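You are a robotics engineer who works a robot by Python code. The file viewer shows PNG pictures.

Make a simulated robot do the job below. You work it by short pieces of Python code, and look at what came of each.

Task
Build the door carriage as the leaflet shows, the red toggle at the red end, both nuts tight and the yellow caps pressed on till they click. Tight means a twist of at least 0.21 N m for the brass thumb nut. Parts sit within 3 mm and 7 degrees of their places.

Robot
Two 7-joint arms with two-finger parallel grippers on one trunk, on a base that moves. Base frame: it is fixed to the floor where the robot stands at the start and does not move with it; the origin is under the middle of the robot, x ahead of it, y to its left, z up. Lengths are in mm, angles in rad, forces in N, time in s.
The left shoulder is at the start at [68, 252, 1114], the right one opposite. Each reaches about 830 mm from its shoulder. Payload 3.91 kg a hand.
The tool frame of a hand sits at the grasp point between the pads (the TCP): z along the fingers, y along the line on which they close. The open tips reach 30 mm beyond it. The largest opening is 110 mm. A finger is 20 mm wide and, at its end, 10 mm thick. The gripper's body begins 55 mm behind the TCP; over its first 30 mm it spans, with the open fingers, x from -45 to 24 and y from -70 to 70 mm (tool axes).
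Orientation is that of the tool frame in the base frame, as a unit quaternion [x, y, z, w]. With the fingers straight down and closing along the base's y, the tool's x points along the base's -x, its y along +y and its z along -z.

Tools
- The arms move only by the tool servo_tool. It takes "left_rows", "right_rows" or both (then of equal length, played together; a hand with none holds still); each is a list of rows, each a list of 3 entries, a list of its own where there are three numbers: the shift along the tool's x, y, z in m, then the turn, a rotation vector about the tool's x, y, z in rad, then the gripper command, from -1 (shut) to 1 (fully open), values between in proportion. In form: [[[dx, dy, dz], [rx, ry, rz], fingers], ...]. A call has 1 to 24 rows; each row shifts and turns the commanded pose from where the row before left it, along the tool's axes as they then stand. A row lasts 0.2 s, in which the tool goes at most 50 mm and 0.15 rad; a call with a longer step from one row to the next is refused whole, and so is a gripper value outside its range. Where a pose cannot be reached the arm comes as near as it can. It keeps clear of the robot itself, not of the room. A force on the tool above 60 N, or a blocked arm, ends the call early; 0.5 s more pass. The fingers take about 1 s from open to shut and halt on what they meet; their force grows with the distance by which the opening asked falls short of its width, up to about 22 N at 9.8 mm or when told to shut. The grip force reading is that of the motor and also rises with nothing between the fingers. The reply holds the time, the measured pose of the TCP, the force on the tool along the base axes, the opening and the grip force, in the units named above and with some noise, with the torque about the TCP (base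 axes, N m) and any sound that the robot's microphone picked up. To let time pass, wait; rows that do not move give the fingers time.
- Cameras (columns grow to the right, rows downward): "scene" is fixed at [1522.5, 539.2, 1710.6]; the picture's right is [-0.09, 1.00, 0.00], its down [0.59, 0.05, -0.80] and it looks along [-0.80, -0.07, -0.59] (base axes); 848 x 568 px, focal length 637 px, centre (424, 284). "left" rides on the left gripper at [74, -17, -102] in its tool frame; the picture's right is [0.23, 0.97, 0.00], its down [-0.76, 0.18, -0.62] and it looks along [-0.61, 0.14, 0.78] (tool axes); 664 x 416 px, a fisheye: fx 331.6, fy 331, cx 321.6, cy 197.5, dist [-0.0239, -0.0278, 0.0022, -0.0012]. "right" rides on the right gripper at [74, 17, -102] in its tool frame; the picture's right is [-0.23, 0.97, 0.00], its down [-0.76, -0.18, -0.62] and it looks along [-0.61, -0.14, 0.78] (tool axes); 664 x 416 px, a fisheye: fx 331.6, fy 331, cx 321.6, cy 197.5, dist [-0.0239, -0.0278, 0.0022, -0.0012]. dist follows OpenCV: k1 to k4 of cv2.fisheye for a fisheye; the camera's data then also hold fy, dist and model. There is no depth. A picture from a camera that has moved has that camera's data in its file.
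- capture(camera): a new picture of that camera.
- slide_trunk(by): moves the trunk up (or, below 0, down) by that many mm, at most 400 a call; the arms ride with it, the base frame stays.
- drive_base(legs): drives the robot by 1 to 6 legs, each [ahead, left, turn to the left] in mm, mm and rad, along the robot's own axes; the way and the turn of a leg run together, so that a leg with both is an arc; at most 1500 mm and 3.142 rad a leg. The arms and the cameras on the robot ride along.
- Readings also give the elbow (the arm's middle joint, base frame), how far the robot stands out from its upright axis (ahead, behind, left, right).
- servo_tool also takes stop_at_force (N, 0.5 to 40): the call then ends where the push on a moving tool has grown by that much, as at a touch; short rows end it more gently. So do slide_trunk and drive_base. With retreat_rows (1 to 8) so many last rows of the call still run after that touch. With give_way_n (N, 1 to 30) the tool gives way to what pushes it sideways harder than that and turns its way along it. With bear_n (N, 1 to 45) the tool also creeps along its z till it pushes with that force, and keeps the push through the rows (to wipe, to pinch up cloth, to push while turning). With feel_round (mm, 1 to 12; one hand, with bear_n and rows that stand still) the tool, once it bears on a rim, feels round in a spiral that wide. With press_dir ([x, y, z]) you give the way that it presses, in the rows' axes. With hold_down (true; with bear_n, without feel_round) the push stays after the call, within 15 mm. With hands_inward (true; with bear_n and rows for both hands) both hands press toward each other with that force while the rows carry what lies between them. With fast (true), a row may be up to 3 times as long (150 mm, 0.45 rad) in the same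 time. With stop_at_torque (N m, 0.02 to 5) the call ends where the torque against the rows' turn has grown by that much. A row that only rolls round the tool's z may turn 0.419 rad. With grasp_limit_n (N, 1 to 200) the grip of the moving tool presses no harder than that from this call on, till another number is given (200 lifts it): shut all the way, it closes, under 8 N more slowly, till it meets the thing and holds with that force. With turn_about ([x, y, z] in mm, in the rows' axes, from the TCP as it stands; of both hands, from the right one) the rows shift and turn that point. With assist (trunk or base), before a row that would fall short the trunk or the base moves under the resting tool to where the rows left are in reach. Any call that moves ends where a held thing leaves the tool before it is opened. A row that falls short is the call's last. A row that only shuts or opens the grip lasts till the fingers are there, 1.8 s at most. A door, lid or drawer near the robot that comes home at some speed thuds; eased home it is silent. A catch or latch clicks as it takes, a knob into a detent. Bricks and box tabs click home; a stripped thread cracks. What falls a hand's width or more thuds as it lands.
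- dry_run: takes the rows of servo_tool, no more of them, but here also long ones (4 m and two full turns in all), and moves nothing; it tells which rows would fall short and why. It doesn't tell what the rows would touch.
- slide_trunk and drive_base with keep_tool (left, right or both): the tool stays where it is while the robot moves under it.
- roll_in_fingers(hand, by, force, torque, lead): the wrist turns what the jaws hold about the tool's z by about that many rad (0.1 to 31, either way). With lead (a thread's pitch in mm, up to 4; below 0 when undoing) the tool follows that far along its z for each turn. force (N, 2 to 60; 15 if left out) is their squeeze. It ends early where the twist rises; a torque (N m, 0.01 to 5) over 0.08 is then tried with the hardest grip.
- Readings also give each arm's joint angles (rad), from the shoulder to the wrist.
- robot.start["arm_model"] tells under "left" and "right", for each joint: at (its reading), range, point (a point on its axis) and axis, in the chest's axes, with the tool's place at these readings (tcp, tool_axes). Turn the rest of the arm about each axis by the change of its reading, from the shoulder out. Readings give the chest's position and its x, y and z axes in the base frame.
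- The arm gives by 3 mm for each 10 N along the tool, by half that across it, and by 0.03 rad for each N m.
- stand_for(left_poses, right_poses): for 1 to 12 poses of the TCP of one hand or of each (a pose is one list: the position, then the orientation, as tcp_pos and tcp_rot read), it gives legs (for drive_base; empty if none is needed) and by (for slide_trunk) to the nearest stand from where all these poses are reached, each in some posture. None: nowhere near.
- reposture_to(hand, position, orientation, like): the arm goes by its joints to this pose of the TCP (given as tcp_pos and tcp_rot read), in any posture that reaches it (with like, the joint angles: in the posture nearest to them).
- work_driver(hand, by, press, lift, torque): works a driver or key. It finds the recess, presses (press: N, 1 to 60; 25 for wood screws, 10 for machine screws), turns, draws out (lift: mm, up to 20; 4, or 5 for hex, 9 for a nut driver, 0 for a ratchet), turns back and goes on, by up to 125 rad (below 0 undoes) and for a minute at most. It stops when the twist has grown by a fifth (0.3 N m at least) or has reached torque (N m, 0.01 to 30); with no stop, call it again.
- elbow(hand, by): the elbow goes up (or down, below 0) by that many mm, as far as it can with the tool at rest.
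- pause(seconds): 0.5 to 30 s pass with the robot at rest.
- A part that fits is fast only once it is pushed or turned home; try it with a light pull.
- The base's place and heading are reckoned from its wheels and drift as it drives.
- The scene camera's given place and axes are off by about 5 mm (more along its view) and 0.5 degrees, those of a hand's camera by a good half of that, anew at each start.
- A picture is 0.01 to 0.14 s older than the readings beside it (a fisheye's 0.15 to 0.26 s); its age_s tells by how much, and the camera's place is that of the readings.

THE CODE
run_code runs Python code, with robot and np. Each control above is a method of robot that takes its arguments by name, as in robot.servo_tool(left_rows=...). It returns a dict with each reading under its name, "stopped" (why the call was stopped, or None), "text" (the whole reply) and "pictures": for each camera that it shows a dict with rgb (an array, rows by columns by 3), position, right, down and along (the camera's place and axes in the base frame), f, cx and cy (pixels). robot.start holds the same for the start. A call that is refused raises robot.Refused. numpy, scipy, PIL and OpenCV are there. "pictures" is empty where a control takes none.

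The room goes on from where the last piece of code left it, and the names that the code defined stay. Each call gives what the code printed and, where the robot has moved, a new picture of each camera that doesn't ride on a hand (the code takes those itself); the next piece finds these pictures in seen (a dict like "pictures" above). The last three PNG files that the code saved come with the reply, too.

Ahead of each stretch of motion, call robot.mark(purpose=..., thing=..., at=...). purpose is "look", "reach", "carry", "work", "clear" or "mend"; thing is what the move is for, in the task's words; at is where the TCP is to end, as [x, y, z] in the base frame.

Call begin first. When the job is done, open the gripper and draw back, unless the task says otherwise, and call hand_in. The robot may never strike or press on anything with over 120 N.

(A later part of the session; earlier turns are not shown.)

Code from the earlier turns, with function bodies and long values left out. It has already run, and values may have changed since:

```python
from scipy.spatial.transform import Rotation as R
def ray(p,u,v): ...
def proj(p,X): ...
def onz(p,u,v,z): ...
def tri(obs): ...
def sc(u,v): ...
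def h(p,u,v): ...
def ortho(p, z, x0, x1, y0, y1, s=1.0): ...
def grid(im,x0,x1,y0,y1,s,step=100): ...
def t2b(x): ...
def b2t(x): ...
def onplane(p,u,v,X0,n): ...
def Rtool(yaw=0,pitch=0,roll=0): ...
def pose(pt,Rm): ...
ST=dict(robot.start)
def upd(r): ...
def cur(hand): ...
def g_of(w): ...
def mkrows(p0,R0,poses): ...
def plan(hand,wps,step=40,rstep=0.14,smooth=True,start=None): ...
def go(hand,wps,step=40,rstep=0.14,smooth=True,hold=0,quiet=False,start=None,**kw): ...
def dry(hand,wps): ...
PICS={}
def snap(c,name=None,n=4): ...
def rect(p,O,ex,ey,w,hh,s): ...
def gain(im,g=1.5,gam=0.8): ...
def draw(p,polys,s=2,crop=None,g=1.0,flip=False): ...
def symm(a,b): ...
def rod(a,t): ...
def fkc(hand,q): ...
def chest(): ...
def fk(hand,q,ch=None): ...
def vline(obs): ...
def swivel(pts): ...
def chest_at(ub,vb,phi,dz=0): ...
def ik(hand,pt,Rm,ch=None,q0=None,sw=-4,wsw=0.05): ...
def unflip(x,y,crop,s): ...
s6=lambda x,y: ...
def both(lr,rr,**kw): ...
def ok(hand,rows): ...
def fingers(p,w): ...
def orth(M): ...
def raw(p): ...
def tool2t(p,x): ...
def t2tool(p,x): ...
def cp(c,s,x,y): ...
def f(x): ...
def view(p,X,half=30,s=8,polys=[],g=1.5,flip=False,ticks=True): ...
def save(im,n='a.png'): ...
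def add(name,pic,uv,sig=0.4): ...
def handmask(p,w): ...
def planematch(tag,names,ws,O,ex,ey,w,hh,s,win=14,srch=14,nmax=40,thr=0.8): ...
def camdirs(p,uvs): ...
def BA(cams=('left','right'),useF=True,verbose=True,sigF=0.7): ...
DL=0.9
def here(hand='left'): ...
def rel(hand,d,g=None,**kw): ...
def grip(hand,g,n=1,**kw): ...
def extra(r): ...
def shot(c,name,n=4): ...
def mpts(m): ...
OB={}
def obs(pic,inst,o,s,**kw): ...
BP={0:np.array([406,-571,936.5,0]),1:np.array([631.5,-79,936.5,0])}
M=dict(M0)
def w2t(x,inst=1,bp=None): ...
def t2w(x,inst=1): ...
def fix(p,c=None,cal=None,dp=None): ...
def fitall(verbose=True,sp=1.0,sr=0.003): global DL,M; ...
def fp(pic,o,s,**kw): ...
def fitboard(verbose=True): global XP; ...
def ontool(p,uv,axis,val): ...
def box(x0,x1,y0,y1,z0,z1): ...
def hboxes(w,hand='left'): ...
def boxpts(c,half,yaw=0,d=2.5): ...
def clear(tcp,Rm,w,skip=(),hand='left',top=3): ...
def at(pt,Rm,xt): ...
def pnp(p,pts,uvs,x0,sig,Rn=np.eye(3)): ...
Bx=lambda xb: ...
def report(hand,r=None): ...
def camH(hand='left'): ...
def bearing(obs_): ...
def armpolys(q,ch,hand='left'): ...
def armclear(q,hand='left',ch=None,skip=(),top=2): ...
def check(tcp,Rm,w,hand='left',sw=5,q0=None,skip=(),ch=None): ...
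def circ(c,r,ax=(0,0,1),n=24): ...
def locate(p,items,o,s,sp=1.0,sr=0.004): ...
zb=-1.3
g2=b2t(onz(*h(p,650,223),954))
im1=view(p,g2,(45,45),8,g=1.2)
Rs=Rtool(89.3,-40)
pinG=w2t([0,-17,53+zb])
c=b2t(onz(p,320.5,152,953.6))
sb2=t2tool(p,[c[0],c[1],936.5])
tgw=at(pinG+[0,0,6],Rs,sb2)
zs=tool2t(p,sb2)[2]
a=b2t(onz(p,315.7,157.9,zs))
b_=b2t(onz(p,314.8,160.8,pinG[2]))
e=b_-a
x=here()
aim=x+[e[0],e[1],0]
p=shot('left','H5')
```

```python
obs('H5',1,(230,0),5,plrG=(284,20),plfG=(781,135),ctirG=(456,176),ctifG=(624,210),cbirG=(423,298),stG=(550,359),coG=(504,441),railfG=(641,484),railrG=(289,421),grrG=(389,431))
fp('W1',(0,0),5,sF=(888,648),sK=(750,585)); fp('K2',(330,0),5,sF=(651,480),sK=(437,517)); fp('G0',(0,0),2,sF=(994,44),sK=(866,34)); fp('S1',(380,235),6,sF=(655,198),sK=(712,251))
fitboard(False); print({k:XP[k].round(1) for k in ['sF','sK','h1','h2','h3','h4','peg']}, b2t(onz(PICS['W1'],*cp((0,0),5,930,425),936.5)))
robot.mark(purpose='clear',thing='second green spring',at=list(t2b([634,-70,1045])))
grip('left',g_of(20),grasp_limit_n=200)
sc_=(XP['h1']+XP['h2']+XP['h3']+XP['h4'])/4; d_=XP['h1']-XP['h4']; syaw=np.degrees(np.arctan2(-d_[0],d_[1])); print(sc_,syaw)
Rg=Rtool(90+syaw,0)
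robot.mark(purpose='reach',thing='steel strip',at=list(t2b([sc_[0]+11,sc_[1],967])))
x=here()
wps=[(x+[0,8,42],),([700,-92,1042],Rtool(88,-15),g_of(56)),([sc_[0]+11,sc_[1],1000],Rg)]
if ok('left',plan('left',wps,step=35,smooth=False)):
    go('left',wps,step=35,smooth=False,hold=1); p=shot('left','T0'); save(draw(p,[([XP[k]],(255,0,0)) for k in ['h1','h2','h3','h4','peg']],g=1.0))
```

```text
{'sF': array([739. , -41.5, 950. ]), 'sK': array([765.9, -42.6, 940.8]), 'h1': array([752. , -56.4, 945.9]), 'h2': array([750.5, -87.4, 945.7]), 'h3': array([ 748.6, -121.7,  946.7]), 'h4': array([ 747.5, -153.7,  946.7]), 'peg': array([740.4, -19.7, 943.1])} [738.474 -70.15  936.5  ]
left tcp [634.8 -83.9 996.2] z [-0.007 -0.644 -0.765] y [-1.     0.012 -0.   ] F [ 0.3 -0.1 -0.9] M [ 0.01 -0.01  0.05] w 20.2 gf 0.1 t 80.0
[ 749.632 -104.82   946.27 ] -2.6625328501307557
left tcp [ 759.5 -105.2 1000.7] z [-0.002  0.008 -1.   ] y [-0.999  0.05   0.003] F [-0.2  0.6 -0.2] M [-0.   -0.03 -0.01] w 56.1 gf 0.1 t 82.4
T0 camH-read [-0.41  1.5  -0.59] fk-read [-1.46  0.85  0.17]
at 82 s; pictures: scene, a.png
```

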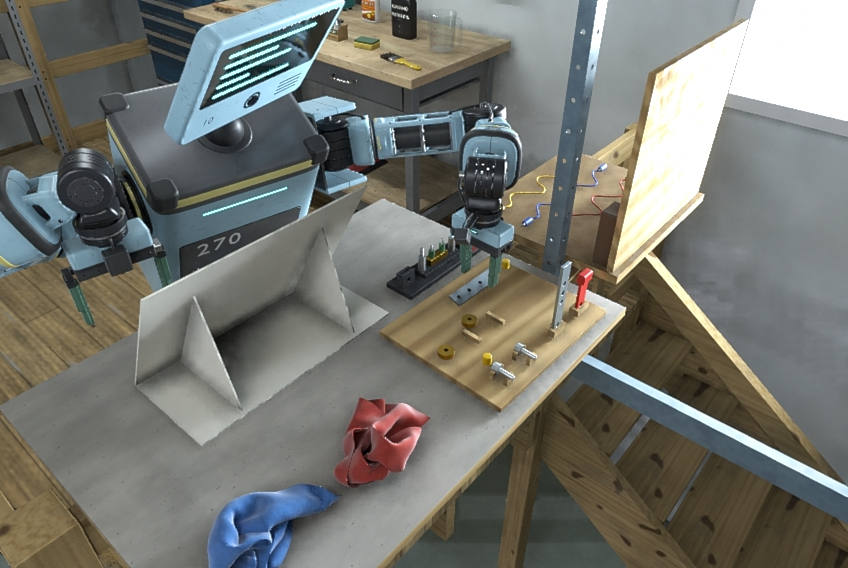

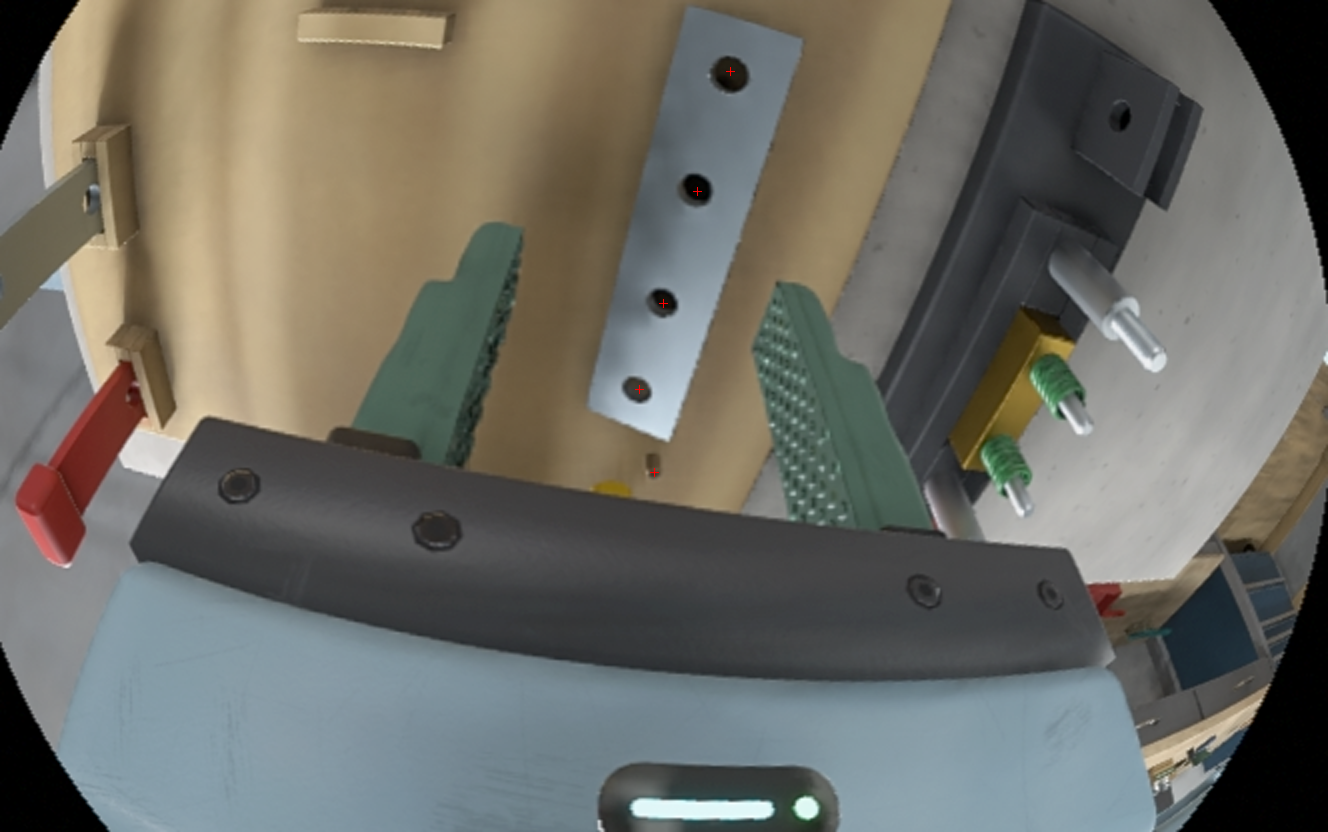

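```python
obs('T0',1,(0,0),2,holerG=(1120,117),stG=(1156,362),coG=(1121,316),ctorG=(1178,87),ctofG=(1203,104),ctirG=(1143,194),ctifG=(1168,209),cbirG=(1073,147),cborG=(1105,46))
x=here()
go('left',[([757.5,-101.5,973],)],step=28)
r=go('left',[(here()+[0,0,-10],)],step=2,stop_at_force=3); zt=here()[2]
rel('left',[2.5,0,0.6],g=g_of(46)); rel('left',[2.5,0,0],g=g_of(36),hold=2)
p=shot('left','T1'); save(draw(p,[],g=1.0))
```

```text
left tcp [ 756.  -100.5  972.3] z [-0.002  0.008 -1.   ] y [-0.999  0.05   0.003] F [ 0.8 -0.6 -0.5] M [ 0.01 -0.01  0.02] w 56.1 gf 0.0 t 83.3
  >> stopped in row 5 (left hand): the force on the tool changed by as much as was asked; the commanded pose now lies on the row's line, as far along as the tool got
left tcp [ 757.6 -101.2  966.5] z [-0.002  0.008 -1.   ] y [-0.999  0.05   0.003] F [1.4 0.3 0.5] M [ 0.   -0.02  0.01] w 56.1 gf 0.0 t 84.8
left tcp [ 760.1 -101.1  968.2] z [-0.002  0.008 -1.   ] y [-0.999  0.05   0.003] F [ 0.5  0.3 -0.4] M [-0.03  0.    0.  ] w 46.2 gf 0.0 t 85.4
left tcp [ 762.2 -101.7  968.6] z [-0.002  0.008 -1.   ] y [-0.999  0.05   0.003] F [-0.5  0.2  0.5] M [ 0.03 -0.   -0.02] w 36.6 gf 0.2 t 86.1
T1 camH-read [-1.29  0.14  0.08] fk-read [-0.82 -0.02  0.11]
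at 86 s; pictures: scene, a.png
```

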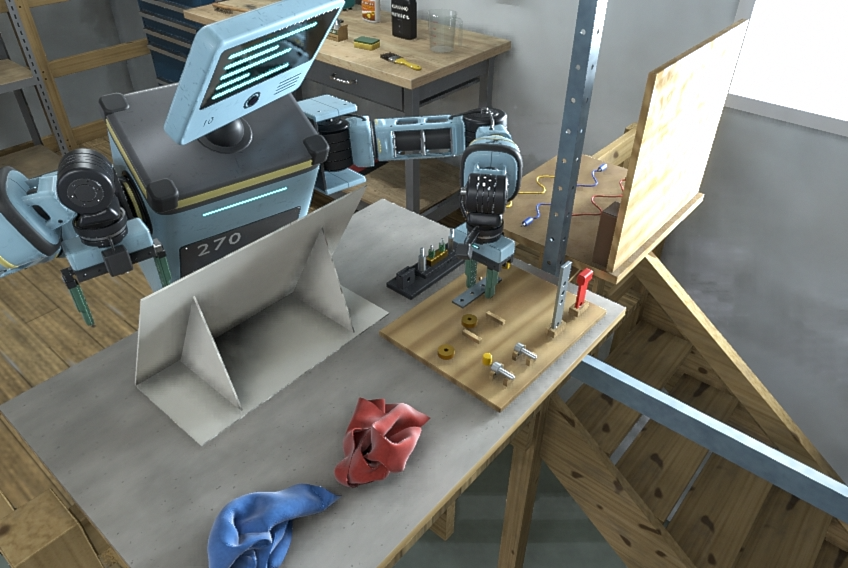

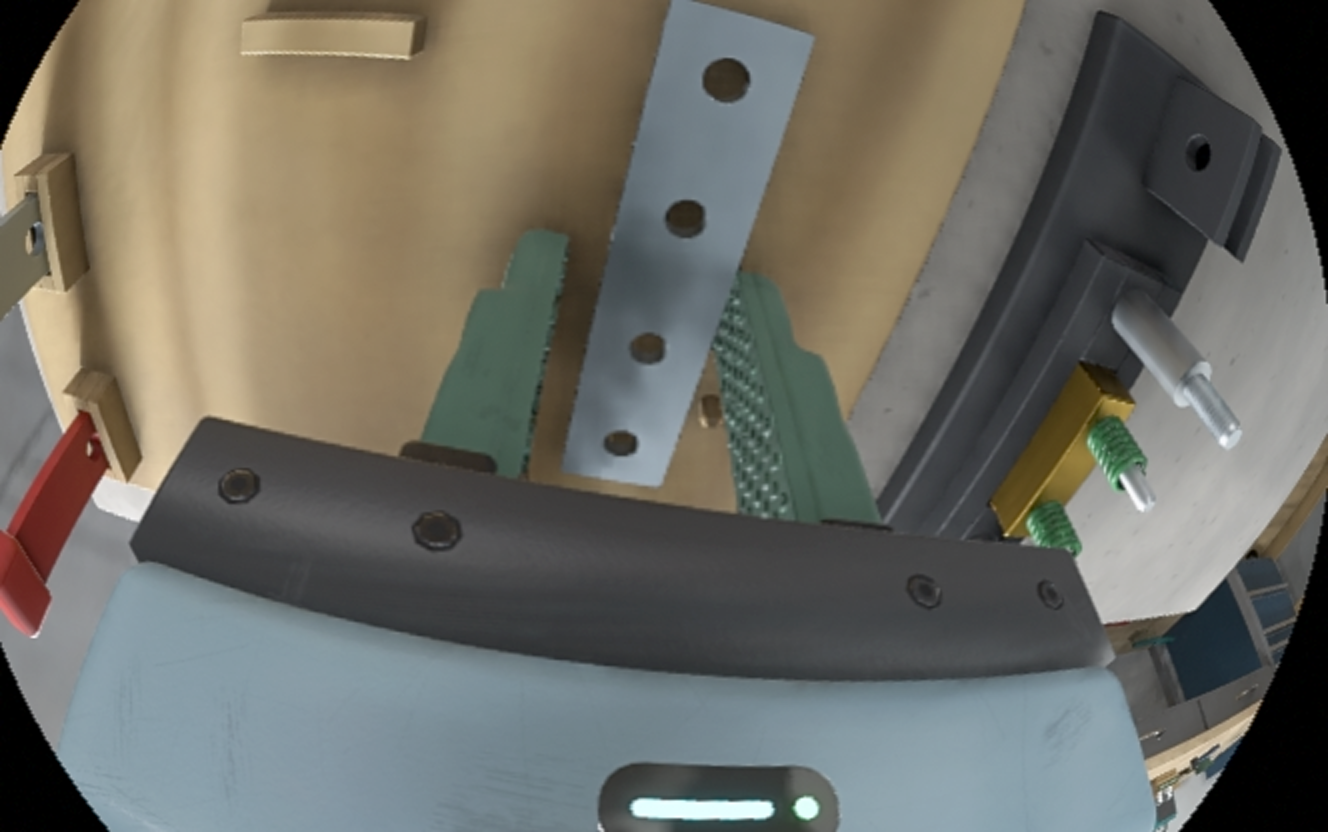

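```python
p=PICS['T1']
obs('T1',1,(0,0),2,holerG=(1198,153),stG=(1233,440),coG=(1194,386),ctorG=(1260,126),ctofG=(1282,151),ctirG=(1223,246),ctifG=(1244,262),cbirG=(1146,180),cborG=(1175,75))
hs=np.array([b2t(onz(*h(p,*uv),940.7)) for uv in [(726,79),(686,218),(648,348),(620,442)]]); print(hs,hs.mean(0),np.linalg.norm(hs[0]-hs[3]),tool2t(p,[0,0,30]))
e=hs.mean(0)-tool2t(p,[0,0,30])
rel('left',[-2,e[1],-1.7])
grip('left',-1)
p=shot('left','T2'); zpick=tool2t(p,[0,0,0])[2]
Rw=Rtool(90+np.degrees(BP[1][3]),0)
tgw=w2t([0,0,M['sh']+7+30.3])
robot.mark(purpose='carry',thing='steel strip',at=list(t2b(tgw-[0,0,27])))
x=here()
wps=[(x+[0,0,30],),([690,-88,1046],Rw),(tgw+[10,0,6],),(tgw,)]
if 26<ST['left_width']<30 and ok('left',plan('left',wps,step=28)):
    go('left',wps,step=28,hold=2); p=shot('left','T3'); P_=mpts(M)
    save(draw(p,[([w2t(v)],(255,255,0)) for v in P_.values()],s=5,crop=(230,0,430,255),g=1.2))
    save(draw(PICS['T2'],[],s=5,crop=(230,0,430,255),g=1.2),'b.png')
```

```text
[[ 754.51  -153.197  940.7  ]
 [ 755.983 -121.633  940.7  ]
 [ 757.8    -87.046  940.7  ]
 [ 759.626  -55.778  940.7  ]] [ 756.98  -104.413  940.7  ] 97.55368300506552 [ 761.473 -101.459  938.639]
left tcp [ 760.2 -103.2  967.5] z [ 0.001  0.004 -1.   ] y [-0.999  0.05  -0.001] F [0.6 1.2 3.1] M [ 0.02 -0.07  0.  ] w 36.3 gf 0.1 t 86.6
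left tcp [ 758.6 -104.1  967.4] z [ 0.001  0.004 -1.   ] y [-0.999  0.05  -0.001] F [-1.7 -0.1  3.2] M [-0.03 -0.03  0.02] w 27.4 gf 22.2 t 87.2
T2 camH-read [ 1.77  0.19 -1.51] fk-read [ 0.81 -0.43  0.36]
left tcp [ 635.9  -81.6 1035.3] z [-0.001 -0.003 -1.   ] y [-1.     0.015  0.001] F [ 0.2 -0.3 -2.1] M [-0.02  0.01  0.  ] w 27.4 gf 22.1 t 89.2
T3 camH-read [-0.33  0.48 -1.3 ] fk-read [-0.54  0.95  0.16]
at 89 s; pictures: scene, a.png, b.png
```

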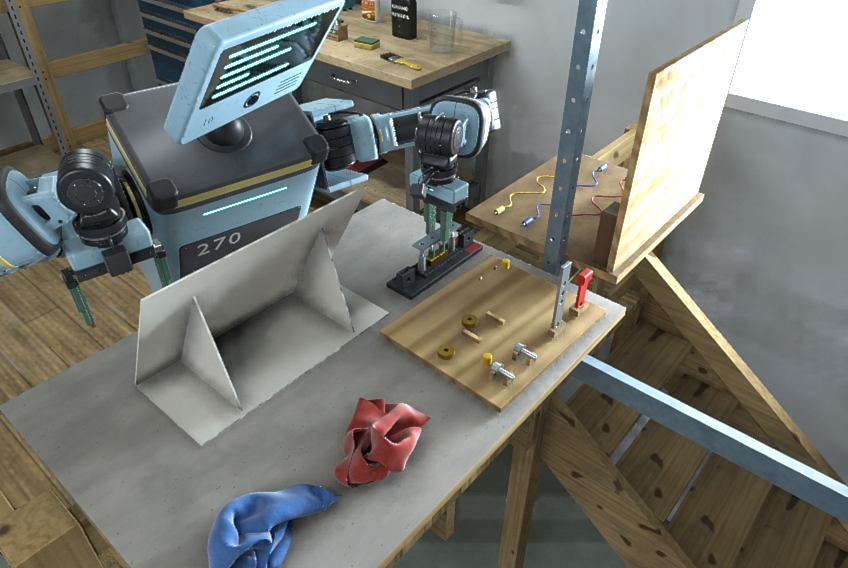

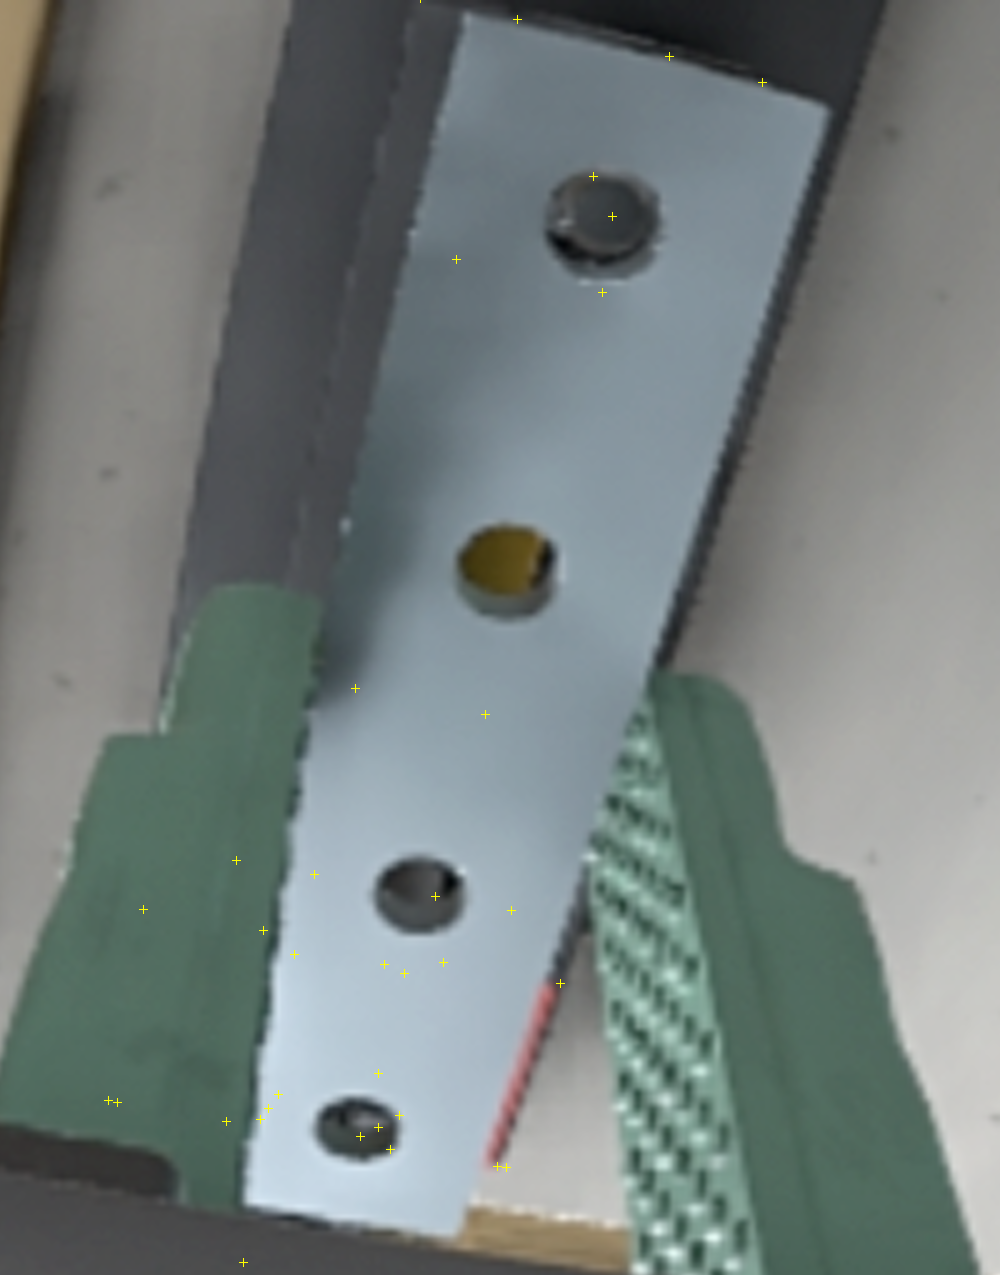

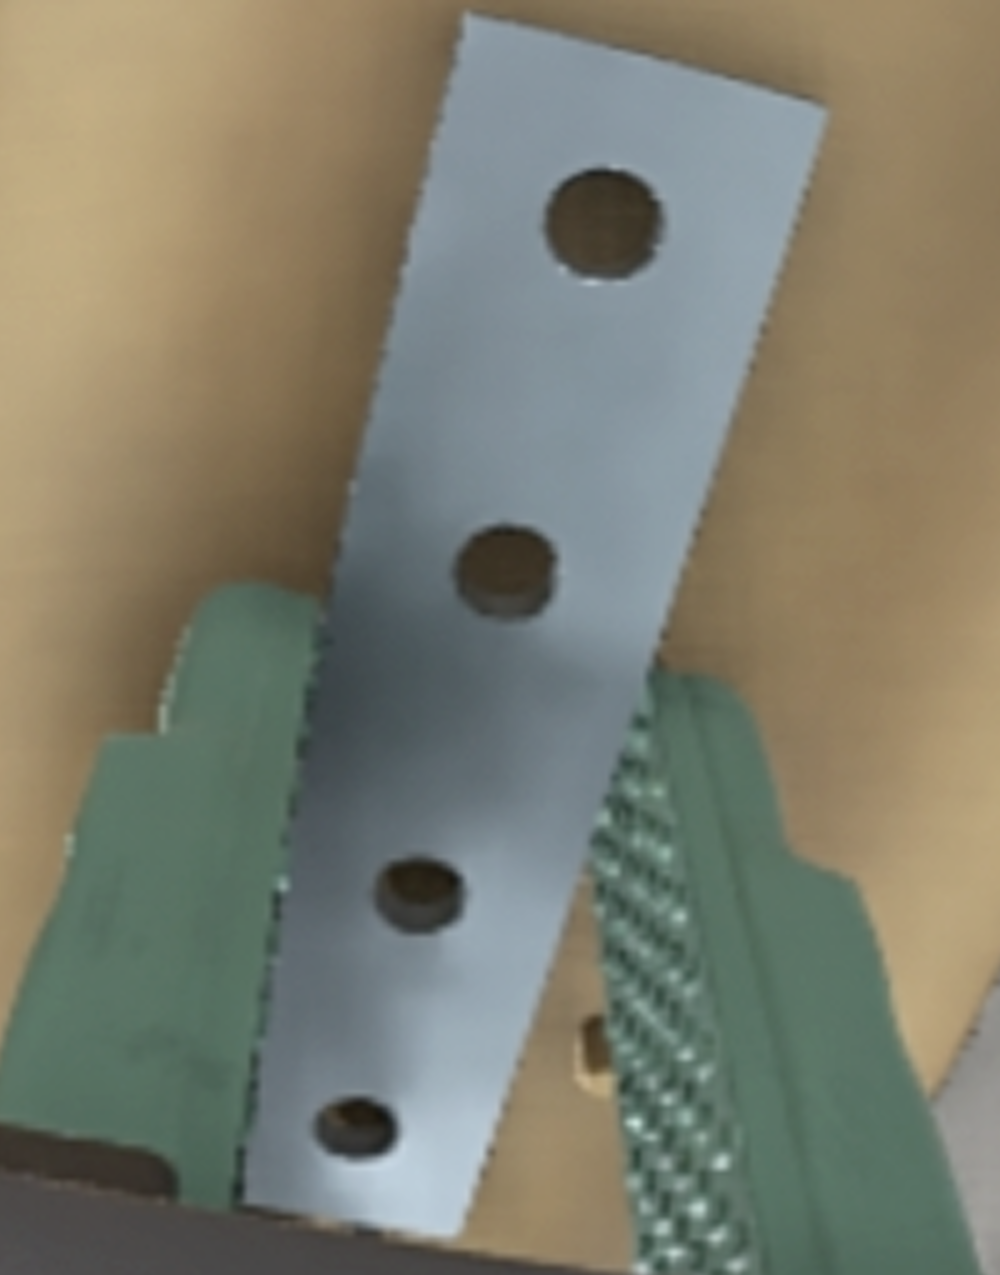

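```python
obs('T3',1,(230,0),5,stG=(607,214),fMO=(556,983),fEO=(496,1170),railfG=(762,78))
res=fitall(); P_=mpts(M); p=PICS['T3']
uvs=[cp((230,0),5,*uv) for uv in [(604,225),(507,572),(420,895),(357,1128),(463,10),(833,107),(459,1240)]]
xs=pnp(p,[[48,0,0],[17,0,0],[-17,0,0],[-48,0,0],[62,-14,0],[62,14,0],[-62,14,0]],uvs,[0,0,26,0,0,0],[3,.7,1.,.02,.02,.02])
for b_ in ([48,0,4],[-48,0,4]): print(t2w(tool2t(p,xs[:3]+R.from_rotvec(xs[3:]).apply(b_))))
```

```text
{'pw': '33.3(0.2)', 'pl': '118.0(0.5)', 'rw': '19.6(0.1)', 'rl': '59.1(0.3)', 'rh': '9.4(0.3)', 'gw': '8.6(0.1)', 'pk': '29.2(0.1)', 'r0': '77.2(0.3)', 'r1': '117.4(0.4)', 'a0': '13.8(0.1)', 'a1': '32.1(0.2)', 'sb': '47.9(0.2)', 'ch': '41.7(0.3)', 'sh': '61.6(0.4)', 'cb': '97.7(0.4)', 'cw': '8.2(0.1)', 'cl': '17.2(0.1)', 'cH': '32.8(0.3)', 'hh': '16.0(0.3)'}
DL 0.99 {0: array([ 406.225, -570.211,  938.211,    0.007]), 1: array([634.115, -81.699, 938.225,  -0.012])}
left [-1.65 -0.6   0.11 -1.61  4.13  4.67] [0.35 0.25 0.53 1.75 1.5  1.48]
right [ 0.82 -1.88  0.78 -1.91  0.93 -2.82] [1.51 1.43 1.76 4.35 3.92 3.61]
W1 rms 0.54 max 1.24 [-0.4 -0.4  1.5 -1.7 -0.7  0.7]
B2 rms 0.49 max 1.11 [ 0.7  0.2  0.  -2.1  1.9  3.6]
B1 rms 0.48 max 1.29 [-1.1 -0.5 -0.4  0.4 -0.   2.2]
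B0 rms 0.45 max 0.99 [ 0.3  1.   0.7 -1.3 -2.3 -4.3]
L0 rms 0.46 max 1.06 [ 0.3 -0.1  0.1  0.1 -0.7  0.1]
L1 rms 0.63 max 1.79 [-0.4 -0.3 -0.3  1.1  0.1 -2.7]
lf0 rms 0.64 max 1.50 [-0.  -0.3 -0.2 -0.8 -0.9  0.8]
K2 rms 0.34 max 0.77 [ 0.9 -0.   0.2  0.2 -1.  -0.6]
W2 rms 0.28 max 0.57 [ 0.4  0.5 -0.4  2.6  0.5  1.4]
W4 rms 0.32 max 0.62 [ 0.3  0.3  0.6 -1.9  1.6 -1.6]
H4 rms 0.44 max 1.18 [-0.1 -0.2  0.3 -1.6 -0.5  0.3]
H5 rms 0.72 max 1.69 [-1.7 -1.4 -0.1 -2.   0.7  0.2]
T0 rms 1.57 max 4.18 [ 0.4  0.2 -0.1  4.1  0.7  0.2]
T1 rms 1.28 max 3.30 [ 0.3  0.5 -1.1  2.4  1.  -1.3]
T3 rms 0.29 max 0.43 [-0.3  0.2 -0.6  0.4 -0.5 -0.1]
F rms 0.32 max 0.78 
pnp [ 1.33 -0.23 24.38] [-1.06  0.46 -0.07] res px [ 0.  -0.4  0.   0.1 -0.   0.2  0.2  0.2  0.5  0.3 -0.5 -0.  -0.2 -0.4]
[  1.435 -48.872  67.863]
[ 1.493 47.124 66.981]
at 89 s; pictures: none, as the robot has not moved
```

```python
x=here(); aim=x+[-1.4,0.8,0]
r=go('left',[(aim+[0,0,-2.5],),(aim+[0,0,-9],),(aim+[0,0,-29],)],step=2.5,smooth=False,stop_at_force=3)
p=shot('left','T4'); save(draw(p,[([w2t(v)],(255,255,0)) for v in P_.values()],s=5,crop=(230,0,430,255),g=1.2))
```

```text
>> stopped in row 13 (left hand): the force on the tool changed by as much as was asked; the commanded pose now lies on the row's line, as far along as the tool got
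left tcp [ 634.4  -80.8 1009.7] z [ 0.001 -0.002 -1.   ] y [-1.     0.015 -0.001] F [ 0.3  0.7 -0.9] M [ 0.03 -0.    0.01] w 27.4 gf 21.7 t 92.4
T4 camH-read [-0.97 -0.23 -0.67] fk-read [-0.21  0.15 -0.4 ]
at 92 s; pictures: scene, a.png
```

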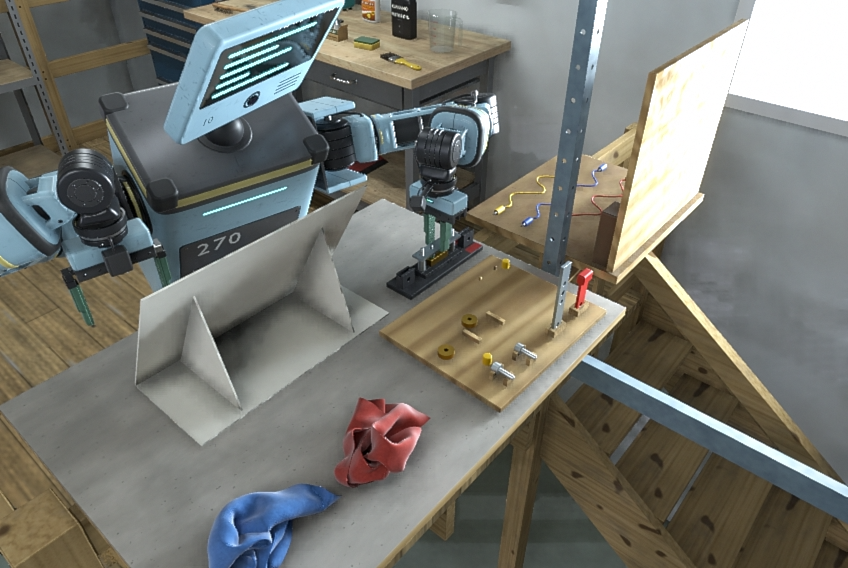

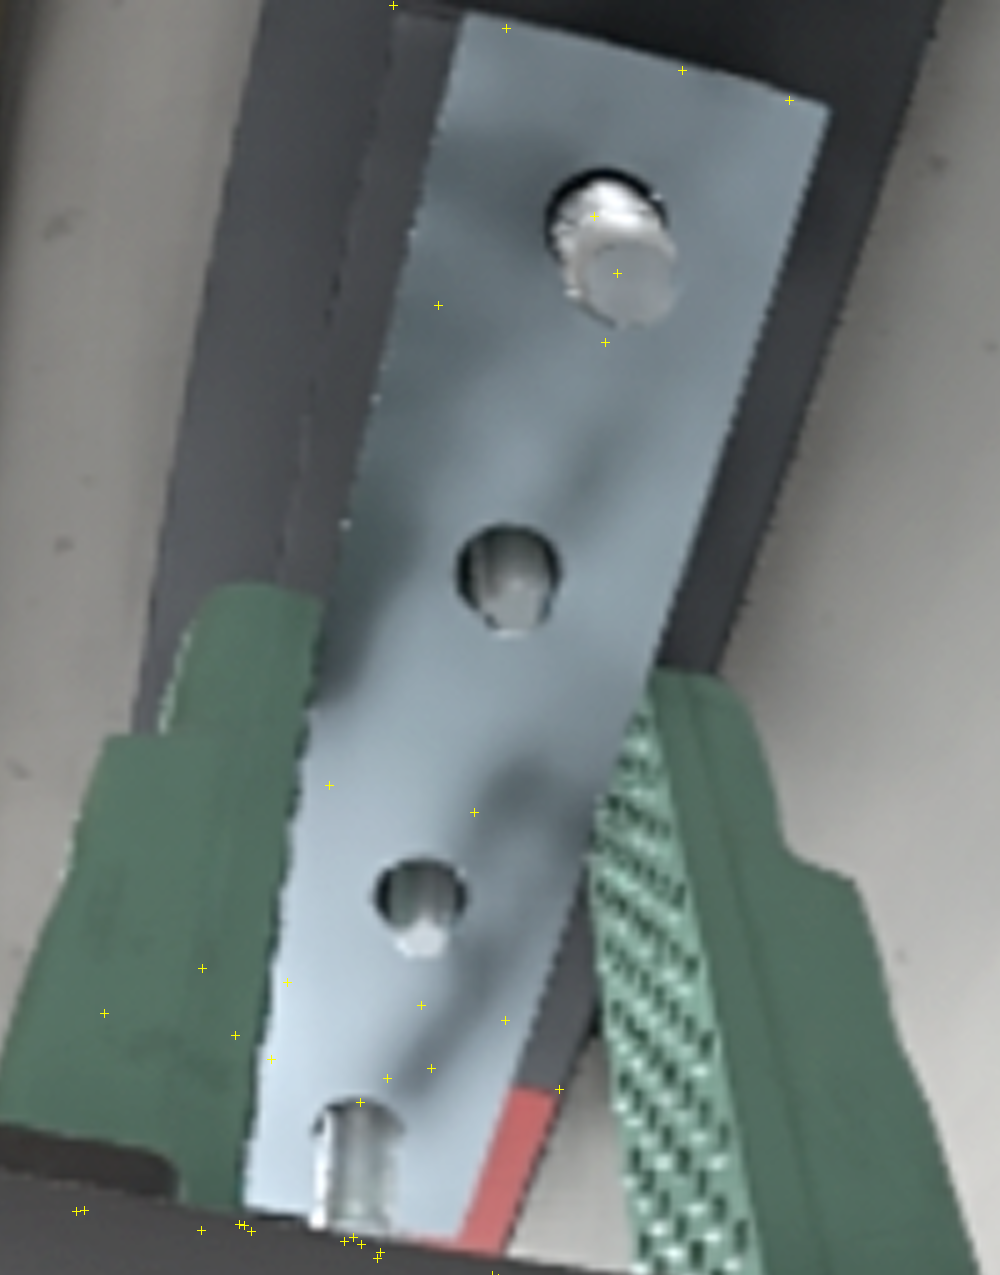

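```python
for n in ['T0','T1']:
    print(n,dict(zip(OB[n],res[n].round(1))))
k1=PICS['K1']; print('rest2',[b2t(onz(*h(k1,*uv),945)).round() for uv in [(213,145),(228,137),(262,227),(272,222)]],'rest1',[b2t(onz(*h(k1,*uv),945)).round() for uv in [(367,72),(385,64),(417,176),(432,170)]])
robot.mark(purpose='clear',thing='steel strip',at=list(t2b([634,-81,1040])))
grip('left',g_of(42))
Rg=Rtool(90,0); n1=np.array([806.3,-196.6,950])
robot.mark(purpose='reach',thing='brass thumb nut',at=list(t2b(n1+[0,0,24])))
check(n1+[0,0,24],Rg,42)
x=here(); wps=[(x+[0,0,22],),(x+[50,-25,30],),(n1+[0,0,45],Rg)]
if ok('left',plan('left',wps,step=35,smooth=False)):
    go('left',wps,step=35,smooth=False,hold=1); p=shot('left','N0'); save(draw(p,[],g=1.0))
    save(view(p,n1,(60,60),8,[(circ(n1,15),(255,0,0)),(circ([n1[0],n1[1],936.5],15),(0,0,255))],g=1.0),'b.png')
```

```text
T0 {'holerG': array([ 0.3, -0.9]), 'stG': array([ 1.5, -0.2]), 'coG': array([0.4, 0.7]), 'ctorG': array([-2.5, -2.3]), 'ctofG': array([0.7, 2.1]), 'ctirG': array([-4.2, -1.2]), 'ctifG': array([-0.1,  0.9]), 'cbirG': array([-0.2, -0.1]), 'cborG': array([0.1, 2. ])}
T1 {'holerG': array([0.6, 0.1]), 'stG': array([0.4, 0. ]), 'coG': array([-0. , -0.6]), 'ctorG': array([-0.8, -1.8]), 'ctofG': array([0.9, 0.1]), 'ctirG': array([-3.3, -0.8]), 'ctifG': array([0.1, 1. ]), 'cbirG': array([-1.7,  2. ]), 'cborG': array([2.1, 0.4])}
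rest2 [array([ 813., -225.,  945.]), array([ 813., -217.,  945.]), array([ 852., -226.,  945.]), array([ 852., -220.,  945.])] rest1 [array([ 815., -155.,  945.]), array([ 815., -148.,  945.]), array([ 856., -156.,  945.]), array([ 856., -150.,  945.])]
left tcp [ 634.4  -80.8 1009.8] z [ 0.001 -0.002 -1.   ] y [-1.     0.015 -0.001] F [ 0.3 -0.5 -0.2] M [0.   0.01 0.03] w 42.7 gf 0.1 t 93.0
q [ 2.24  0.72 -1.68  1.59 -1.44  1.57 -0.49] err 0.0 [(89, 'post', 'fa2'), (94, 'post', 'el')] [(89.0, 'bar', 'rail'), (90.6, 'bar', 'blue'), (102.4, 'bar', 'wrist')]
left tcp [ 807.9 -194.8  992.9] z [-0.004  0.001 -1.   ] y [-1.    -0.004  0.004] F [-0.1 -0.2  0.4] M [ 0.01 -0.    0.  ] w 42.7 gf 0.0 t 95.2
N0 camH-read [-1.8   0.13 -0.4 ] fk-read [-1.2   1.58  1.21]
crop origin (263, 69) s 8
at 95 s; pictures: scene, a.png, b.png
```

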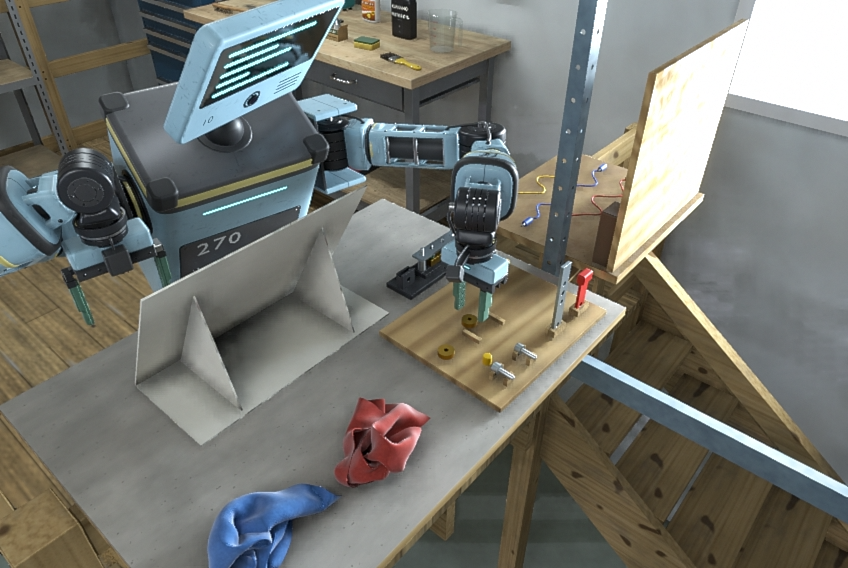

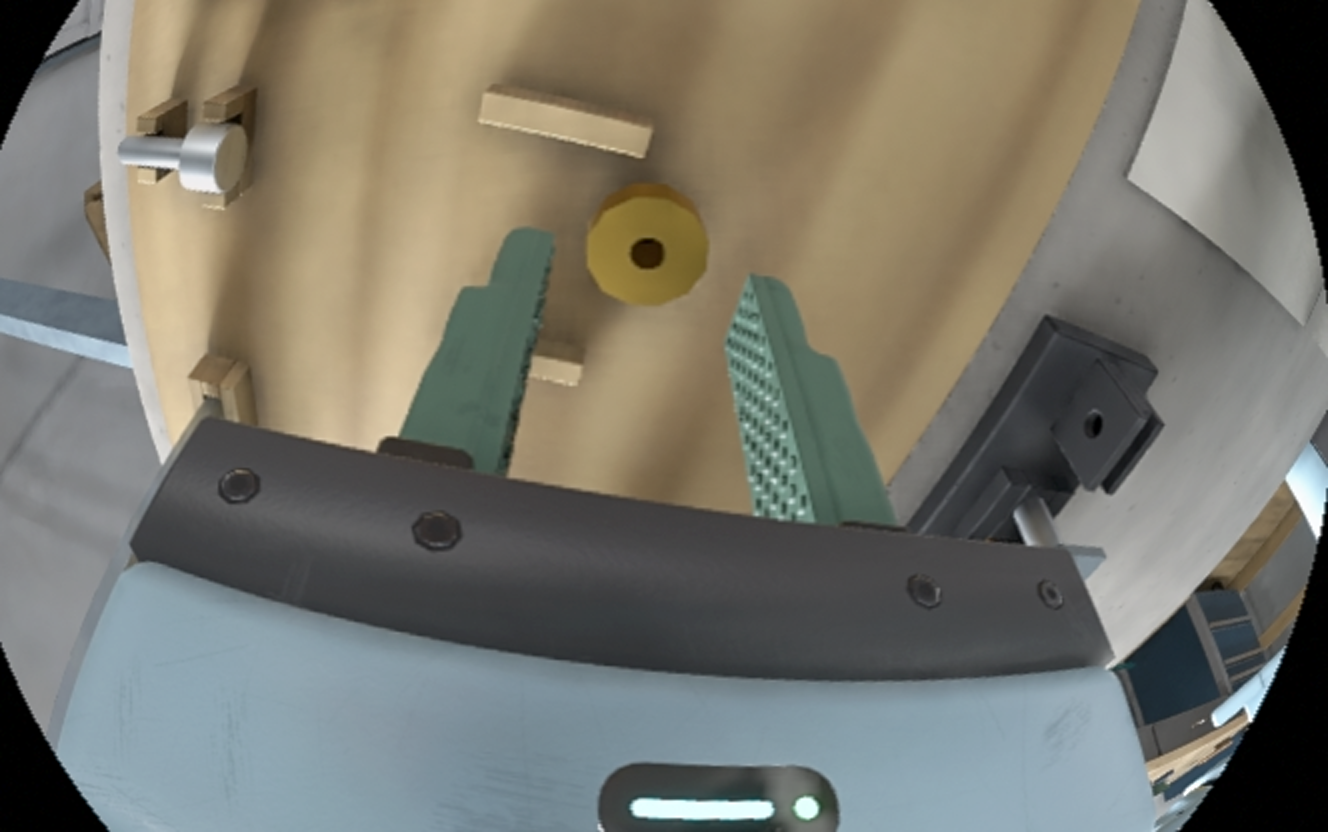

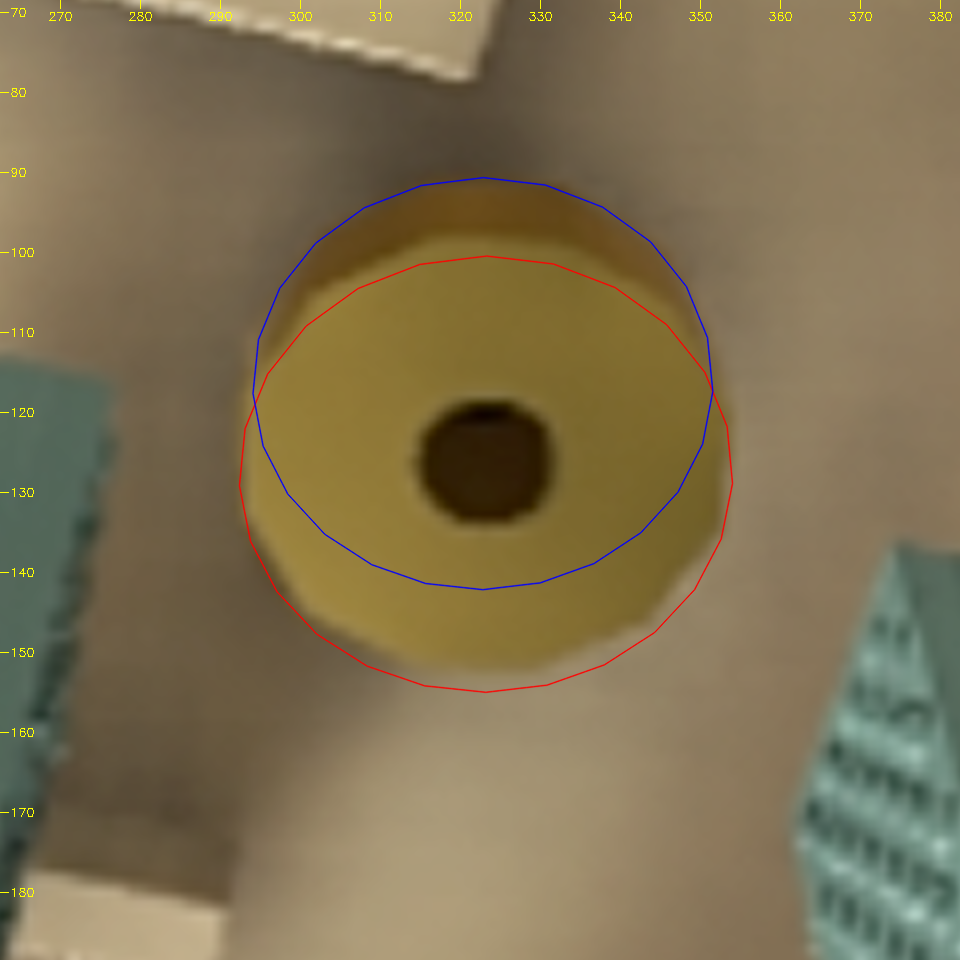

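```python
p=PICS['N0']; o=(263,69)
c=b2t(onz(p,*cp(o,8,486,462),946.5)); print(c)
vs=np.array([b2t(onz(p,*cp(o,8,*uv),946.5))-c for uv in [(308,297),(432,237),(566,239),(678,306),(720,524),(648,618),(535,673),(408,668),(303,612),(243,515)]])
ang=np.degrees(np.arctan2(vs[:,1],vs[:,0])); print(np.linalg.norm(vs,axis=1).round(1),ang.round(0),(ang%30).round(0))
a0=np.degrees(np.angle(np.exp(1j*np.radians(ang)*12).mean()))/12; flat=(a0+15+15)%30-15; print('flat normal',flat)
fp('N0',(0,0),2,pinB=(232,158))
Rg=Rtool(90+flat,0)
e=c-tool2t(p,[0,0,30]); x=here()
go('left',[(x+[e[0],e[1],e[2]+8],Rg),(x+[e[0],e[1],e[2]-6.3],)],step=15,smooth=False,hold=1)
p=shot('left','N1'); save(view(p,c,(60,60),8,[(circ(tool2t(p,[0,0,23.7]),4.2),(255,0,0))],g=1.0))
```

```text
[ 806.158 -196.289  946.5  ]
[15.6 15.5 15.7 15.7 15.4 15.3 15.7 15.8 15.8 15.6] [ -33.  -65.  -94. -124.  177.  146.  115.   85.   56.   26.] [27. 25. 26. 26. 27. 26. 25. 25. 26. 26.]
flat normal 10.864271921744368
left tcp [ 807.  -197.7  971.7] z [-0.003  0.001 -1.   ] y [-0.983 -0.184  0.002] F [ 0.   0.6 -0.2] M [-0.01  0.02  0.  ] w 42.7 gf 0.1 t 96.3
N1 camH-read [-1.41  0.74 -0.85] fk-read [-1.6   1.18 -0.15]
crop origin (261, 92) s 8
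at 96 s; pictures: scene, a.png
```

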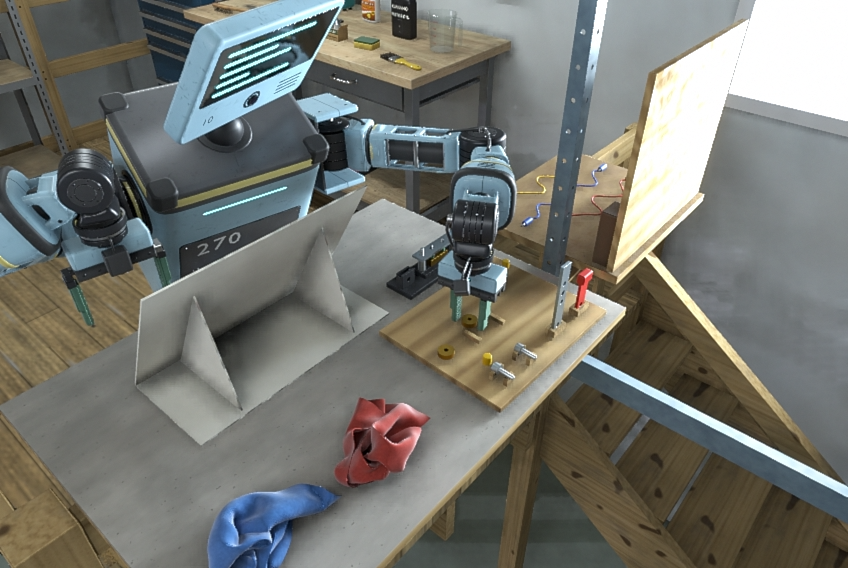

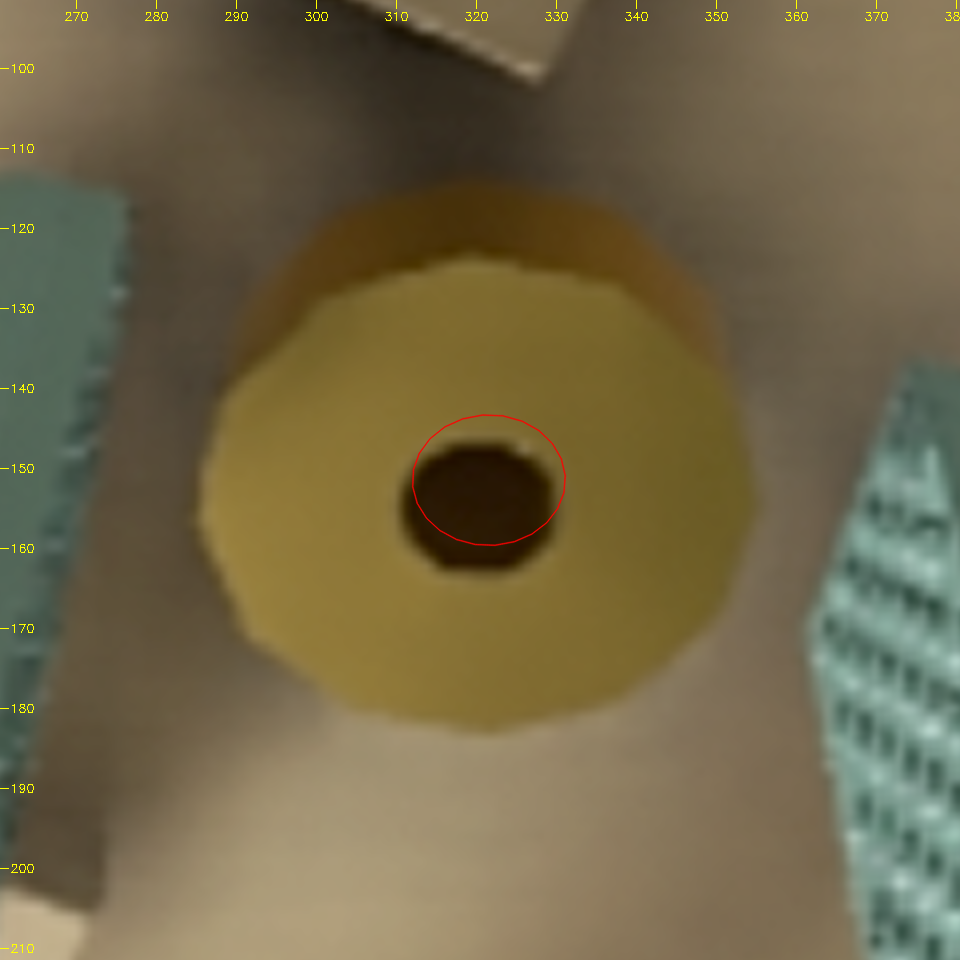

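```python
c=b2t(onz(p,*cp((261,92),8,479,508),946.5)); e=c-tool2t(p,[0,0,24]); print(e)
rel('left',e)
grip('left',-1)
p=shot('left','N2'); im1=view(p,c,(45,45),8,[(circ(tool2t(p,[0,0,tool2t(p,[0,0,0])[2]-946.5]),4.2),(255,0,0))],g=1.0); zn=tool2t(p,[0,0,0])[2]-936.5; print(zn)
stG=w2t(P_['stG']); tgw=stG+[0,0,zn+6]
robot.mark(purpose='carry',thing='brass thumb nut',at=list(t2b(tgw-[0,0,8])))
x=here(); wps=[(x+[-3,0,30],),([720,-160,1045],),(tgw+[12,-4,8],Rtool(100)),(tgw,)]
if 28<ST['left_width']<32 and ok('left',plan('left',wps,step=30)):
    go('left',wps,step=30,hold=2); p=shot('left','N3')
    save(draw(p,[([w2t(v)],(255,255,0)) for v in P_.values()],s=5,crop=(230,0,430,255),g=1.2),'b.png')
    save(np.hstack([im1,view(p,tool2t(p,[0,0,24]),(45,45),8,[(circ(tool2t(p,[0,0,zn-10]),4.2),(255,0,0))],g=1.0)]))
```

```text
[-0.498  2.428 -0.775]
left tcp [ 806.2 -195.3  970.6] z [-0.004 -0.002 -1.   ] y [-0.983 -0.184  0.004] F [ 0.2  0.2 -0.4] M [-0.   -0.01  0.  ] w 42.7 gf 0.0 t 96.7
left tcp [ 806.1 -195.4  970.6] z [-0.004 -0.002 -1.   ] y [-0.981 -0.192  0.004] F [-0.6  0.  -1.3] M [0.   0.01 0.01] w 28.8 gf 21.9 t 97.5
N2 camH-read [-2.34  0.78 -0.65] fk-read [-1.07  1.27 -0.09]
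crop origin (275, 106) s 8
33.7755566005884
left tcp [ 633.1 -130.  1039.1] z [ 0.007 -0.001 -1.   ] y [-0.984 -0.175 -0.007] F [ 0.3 -0.  -0.8] M [ 0.01 -0.02  0.02] w 28.8 gf 22.6 t 99.7
N3 camH-read [-0.29  0.87 -0.81] fk-read [ 0.08  1.11 -0.25]
crop origin (277, 106) s 8
at 100 s; pictures: scene, b.png, a.png
```

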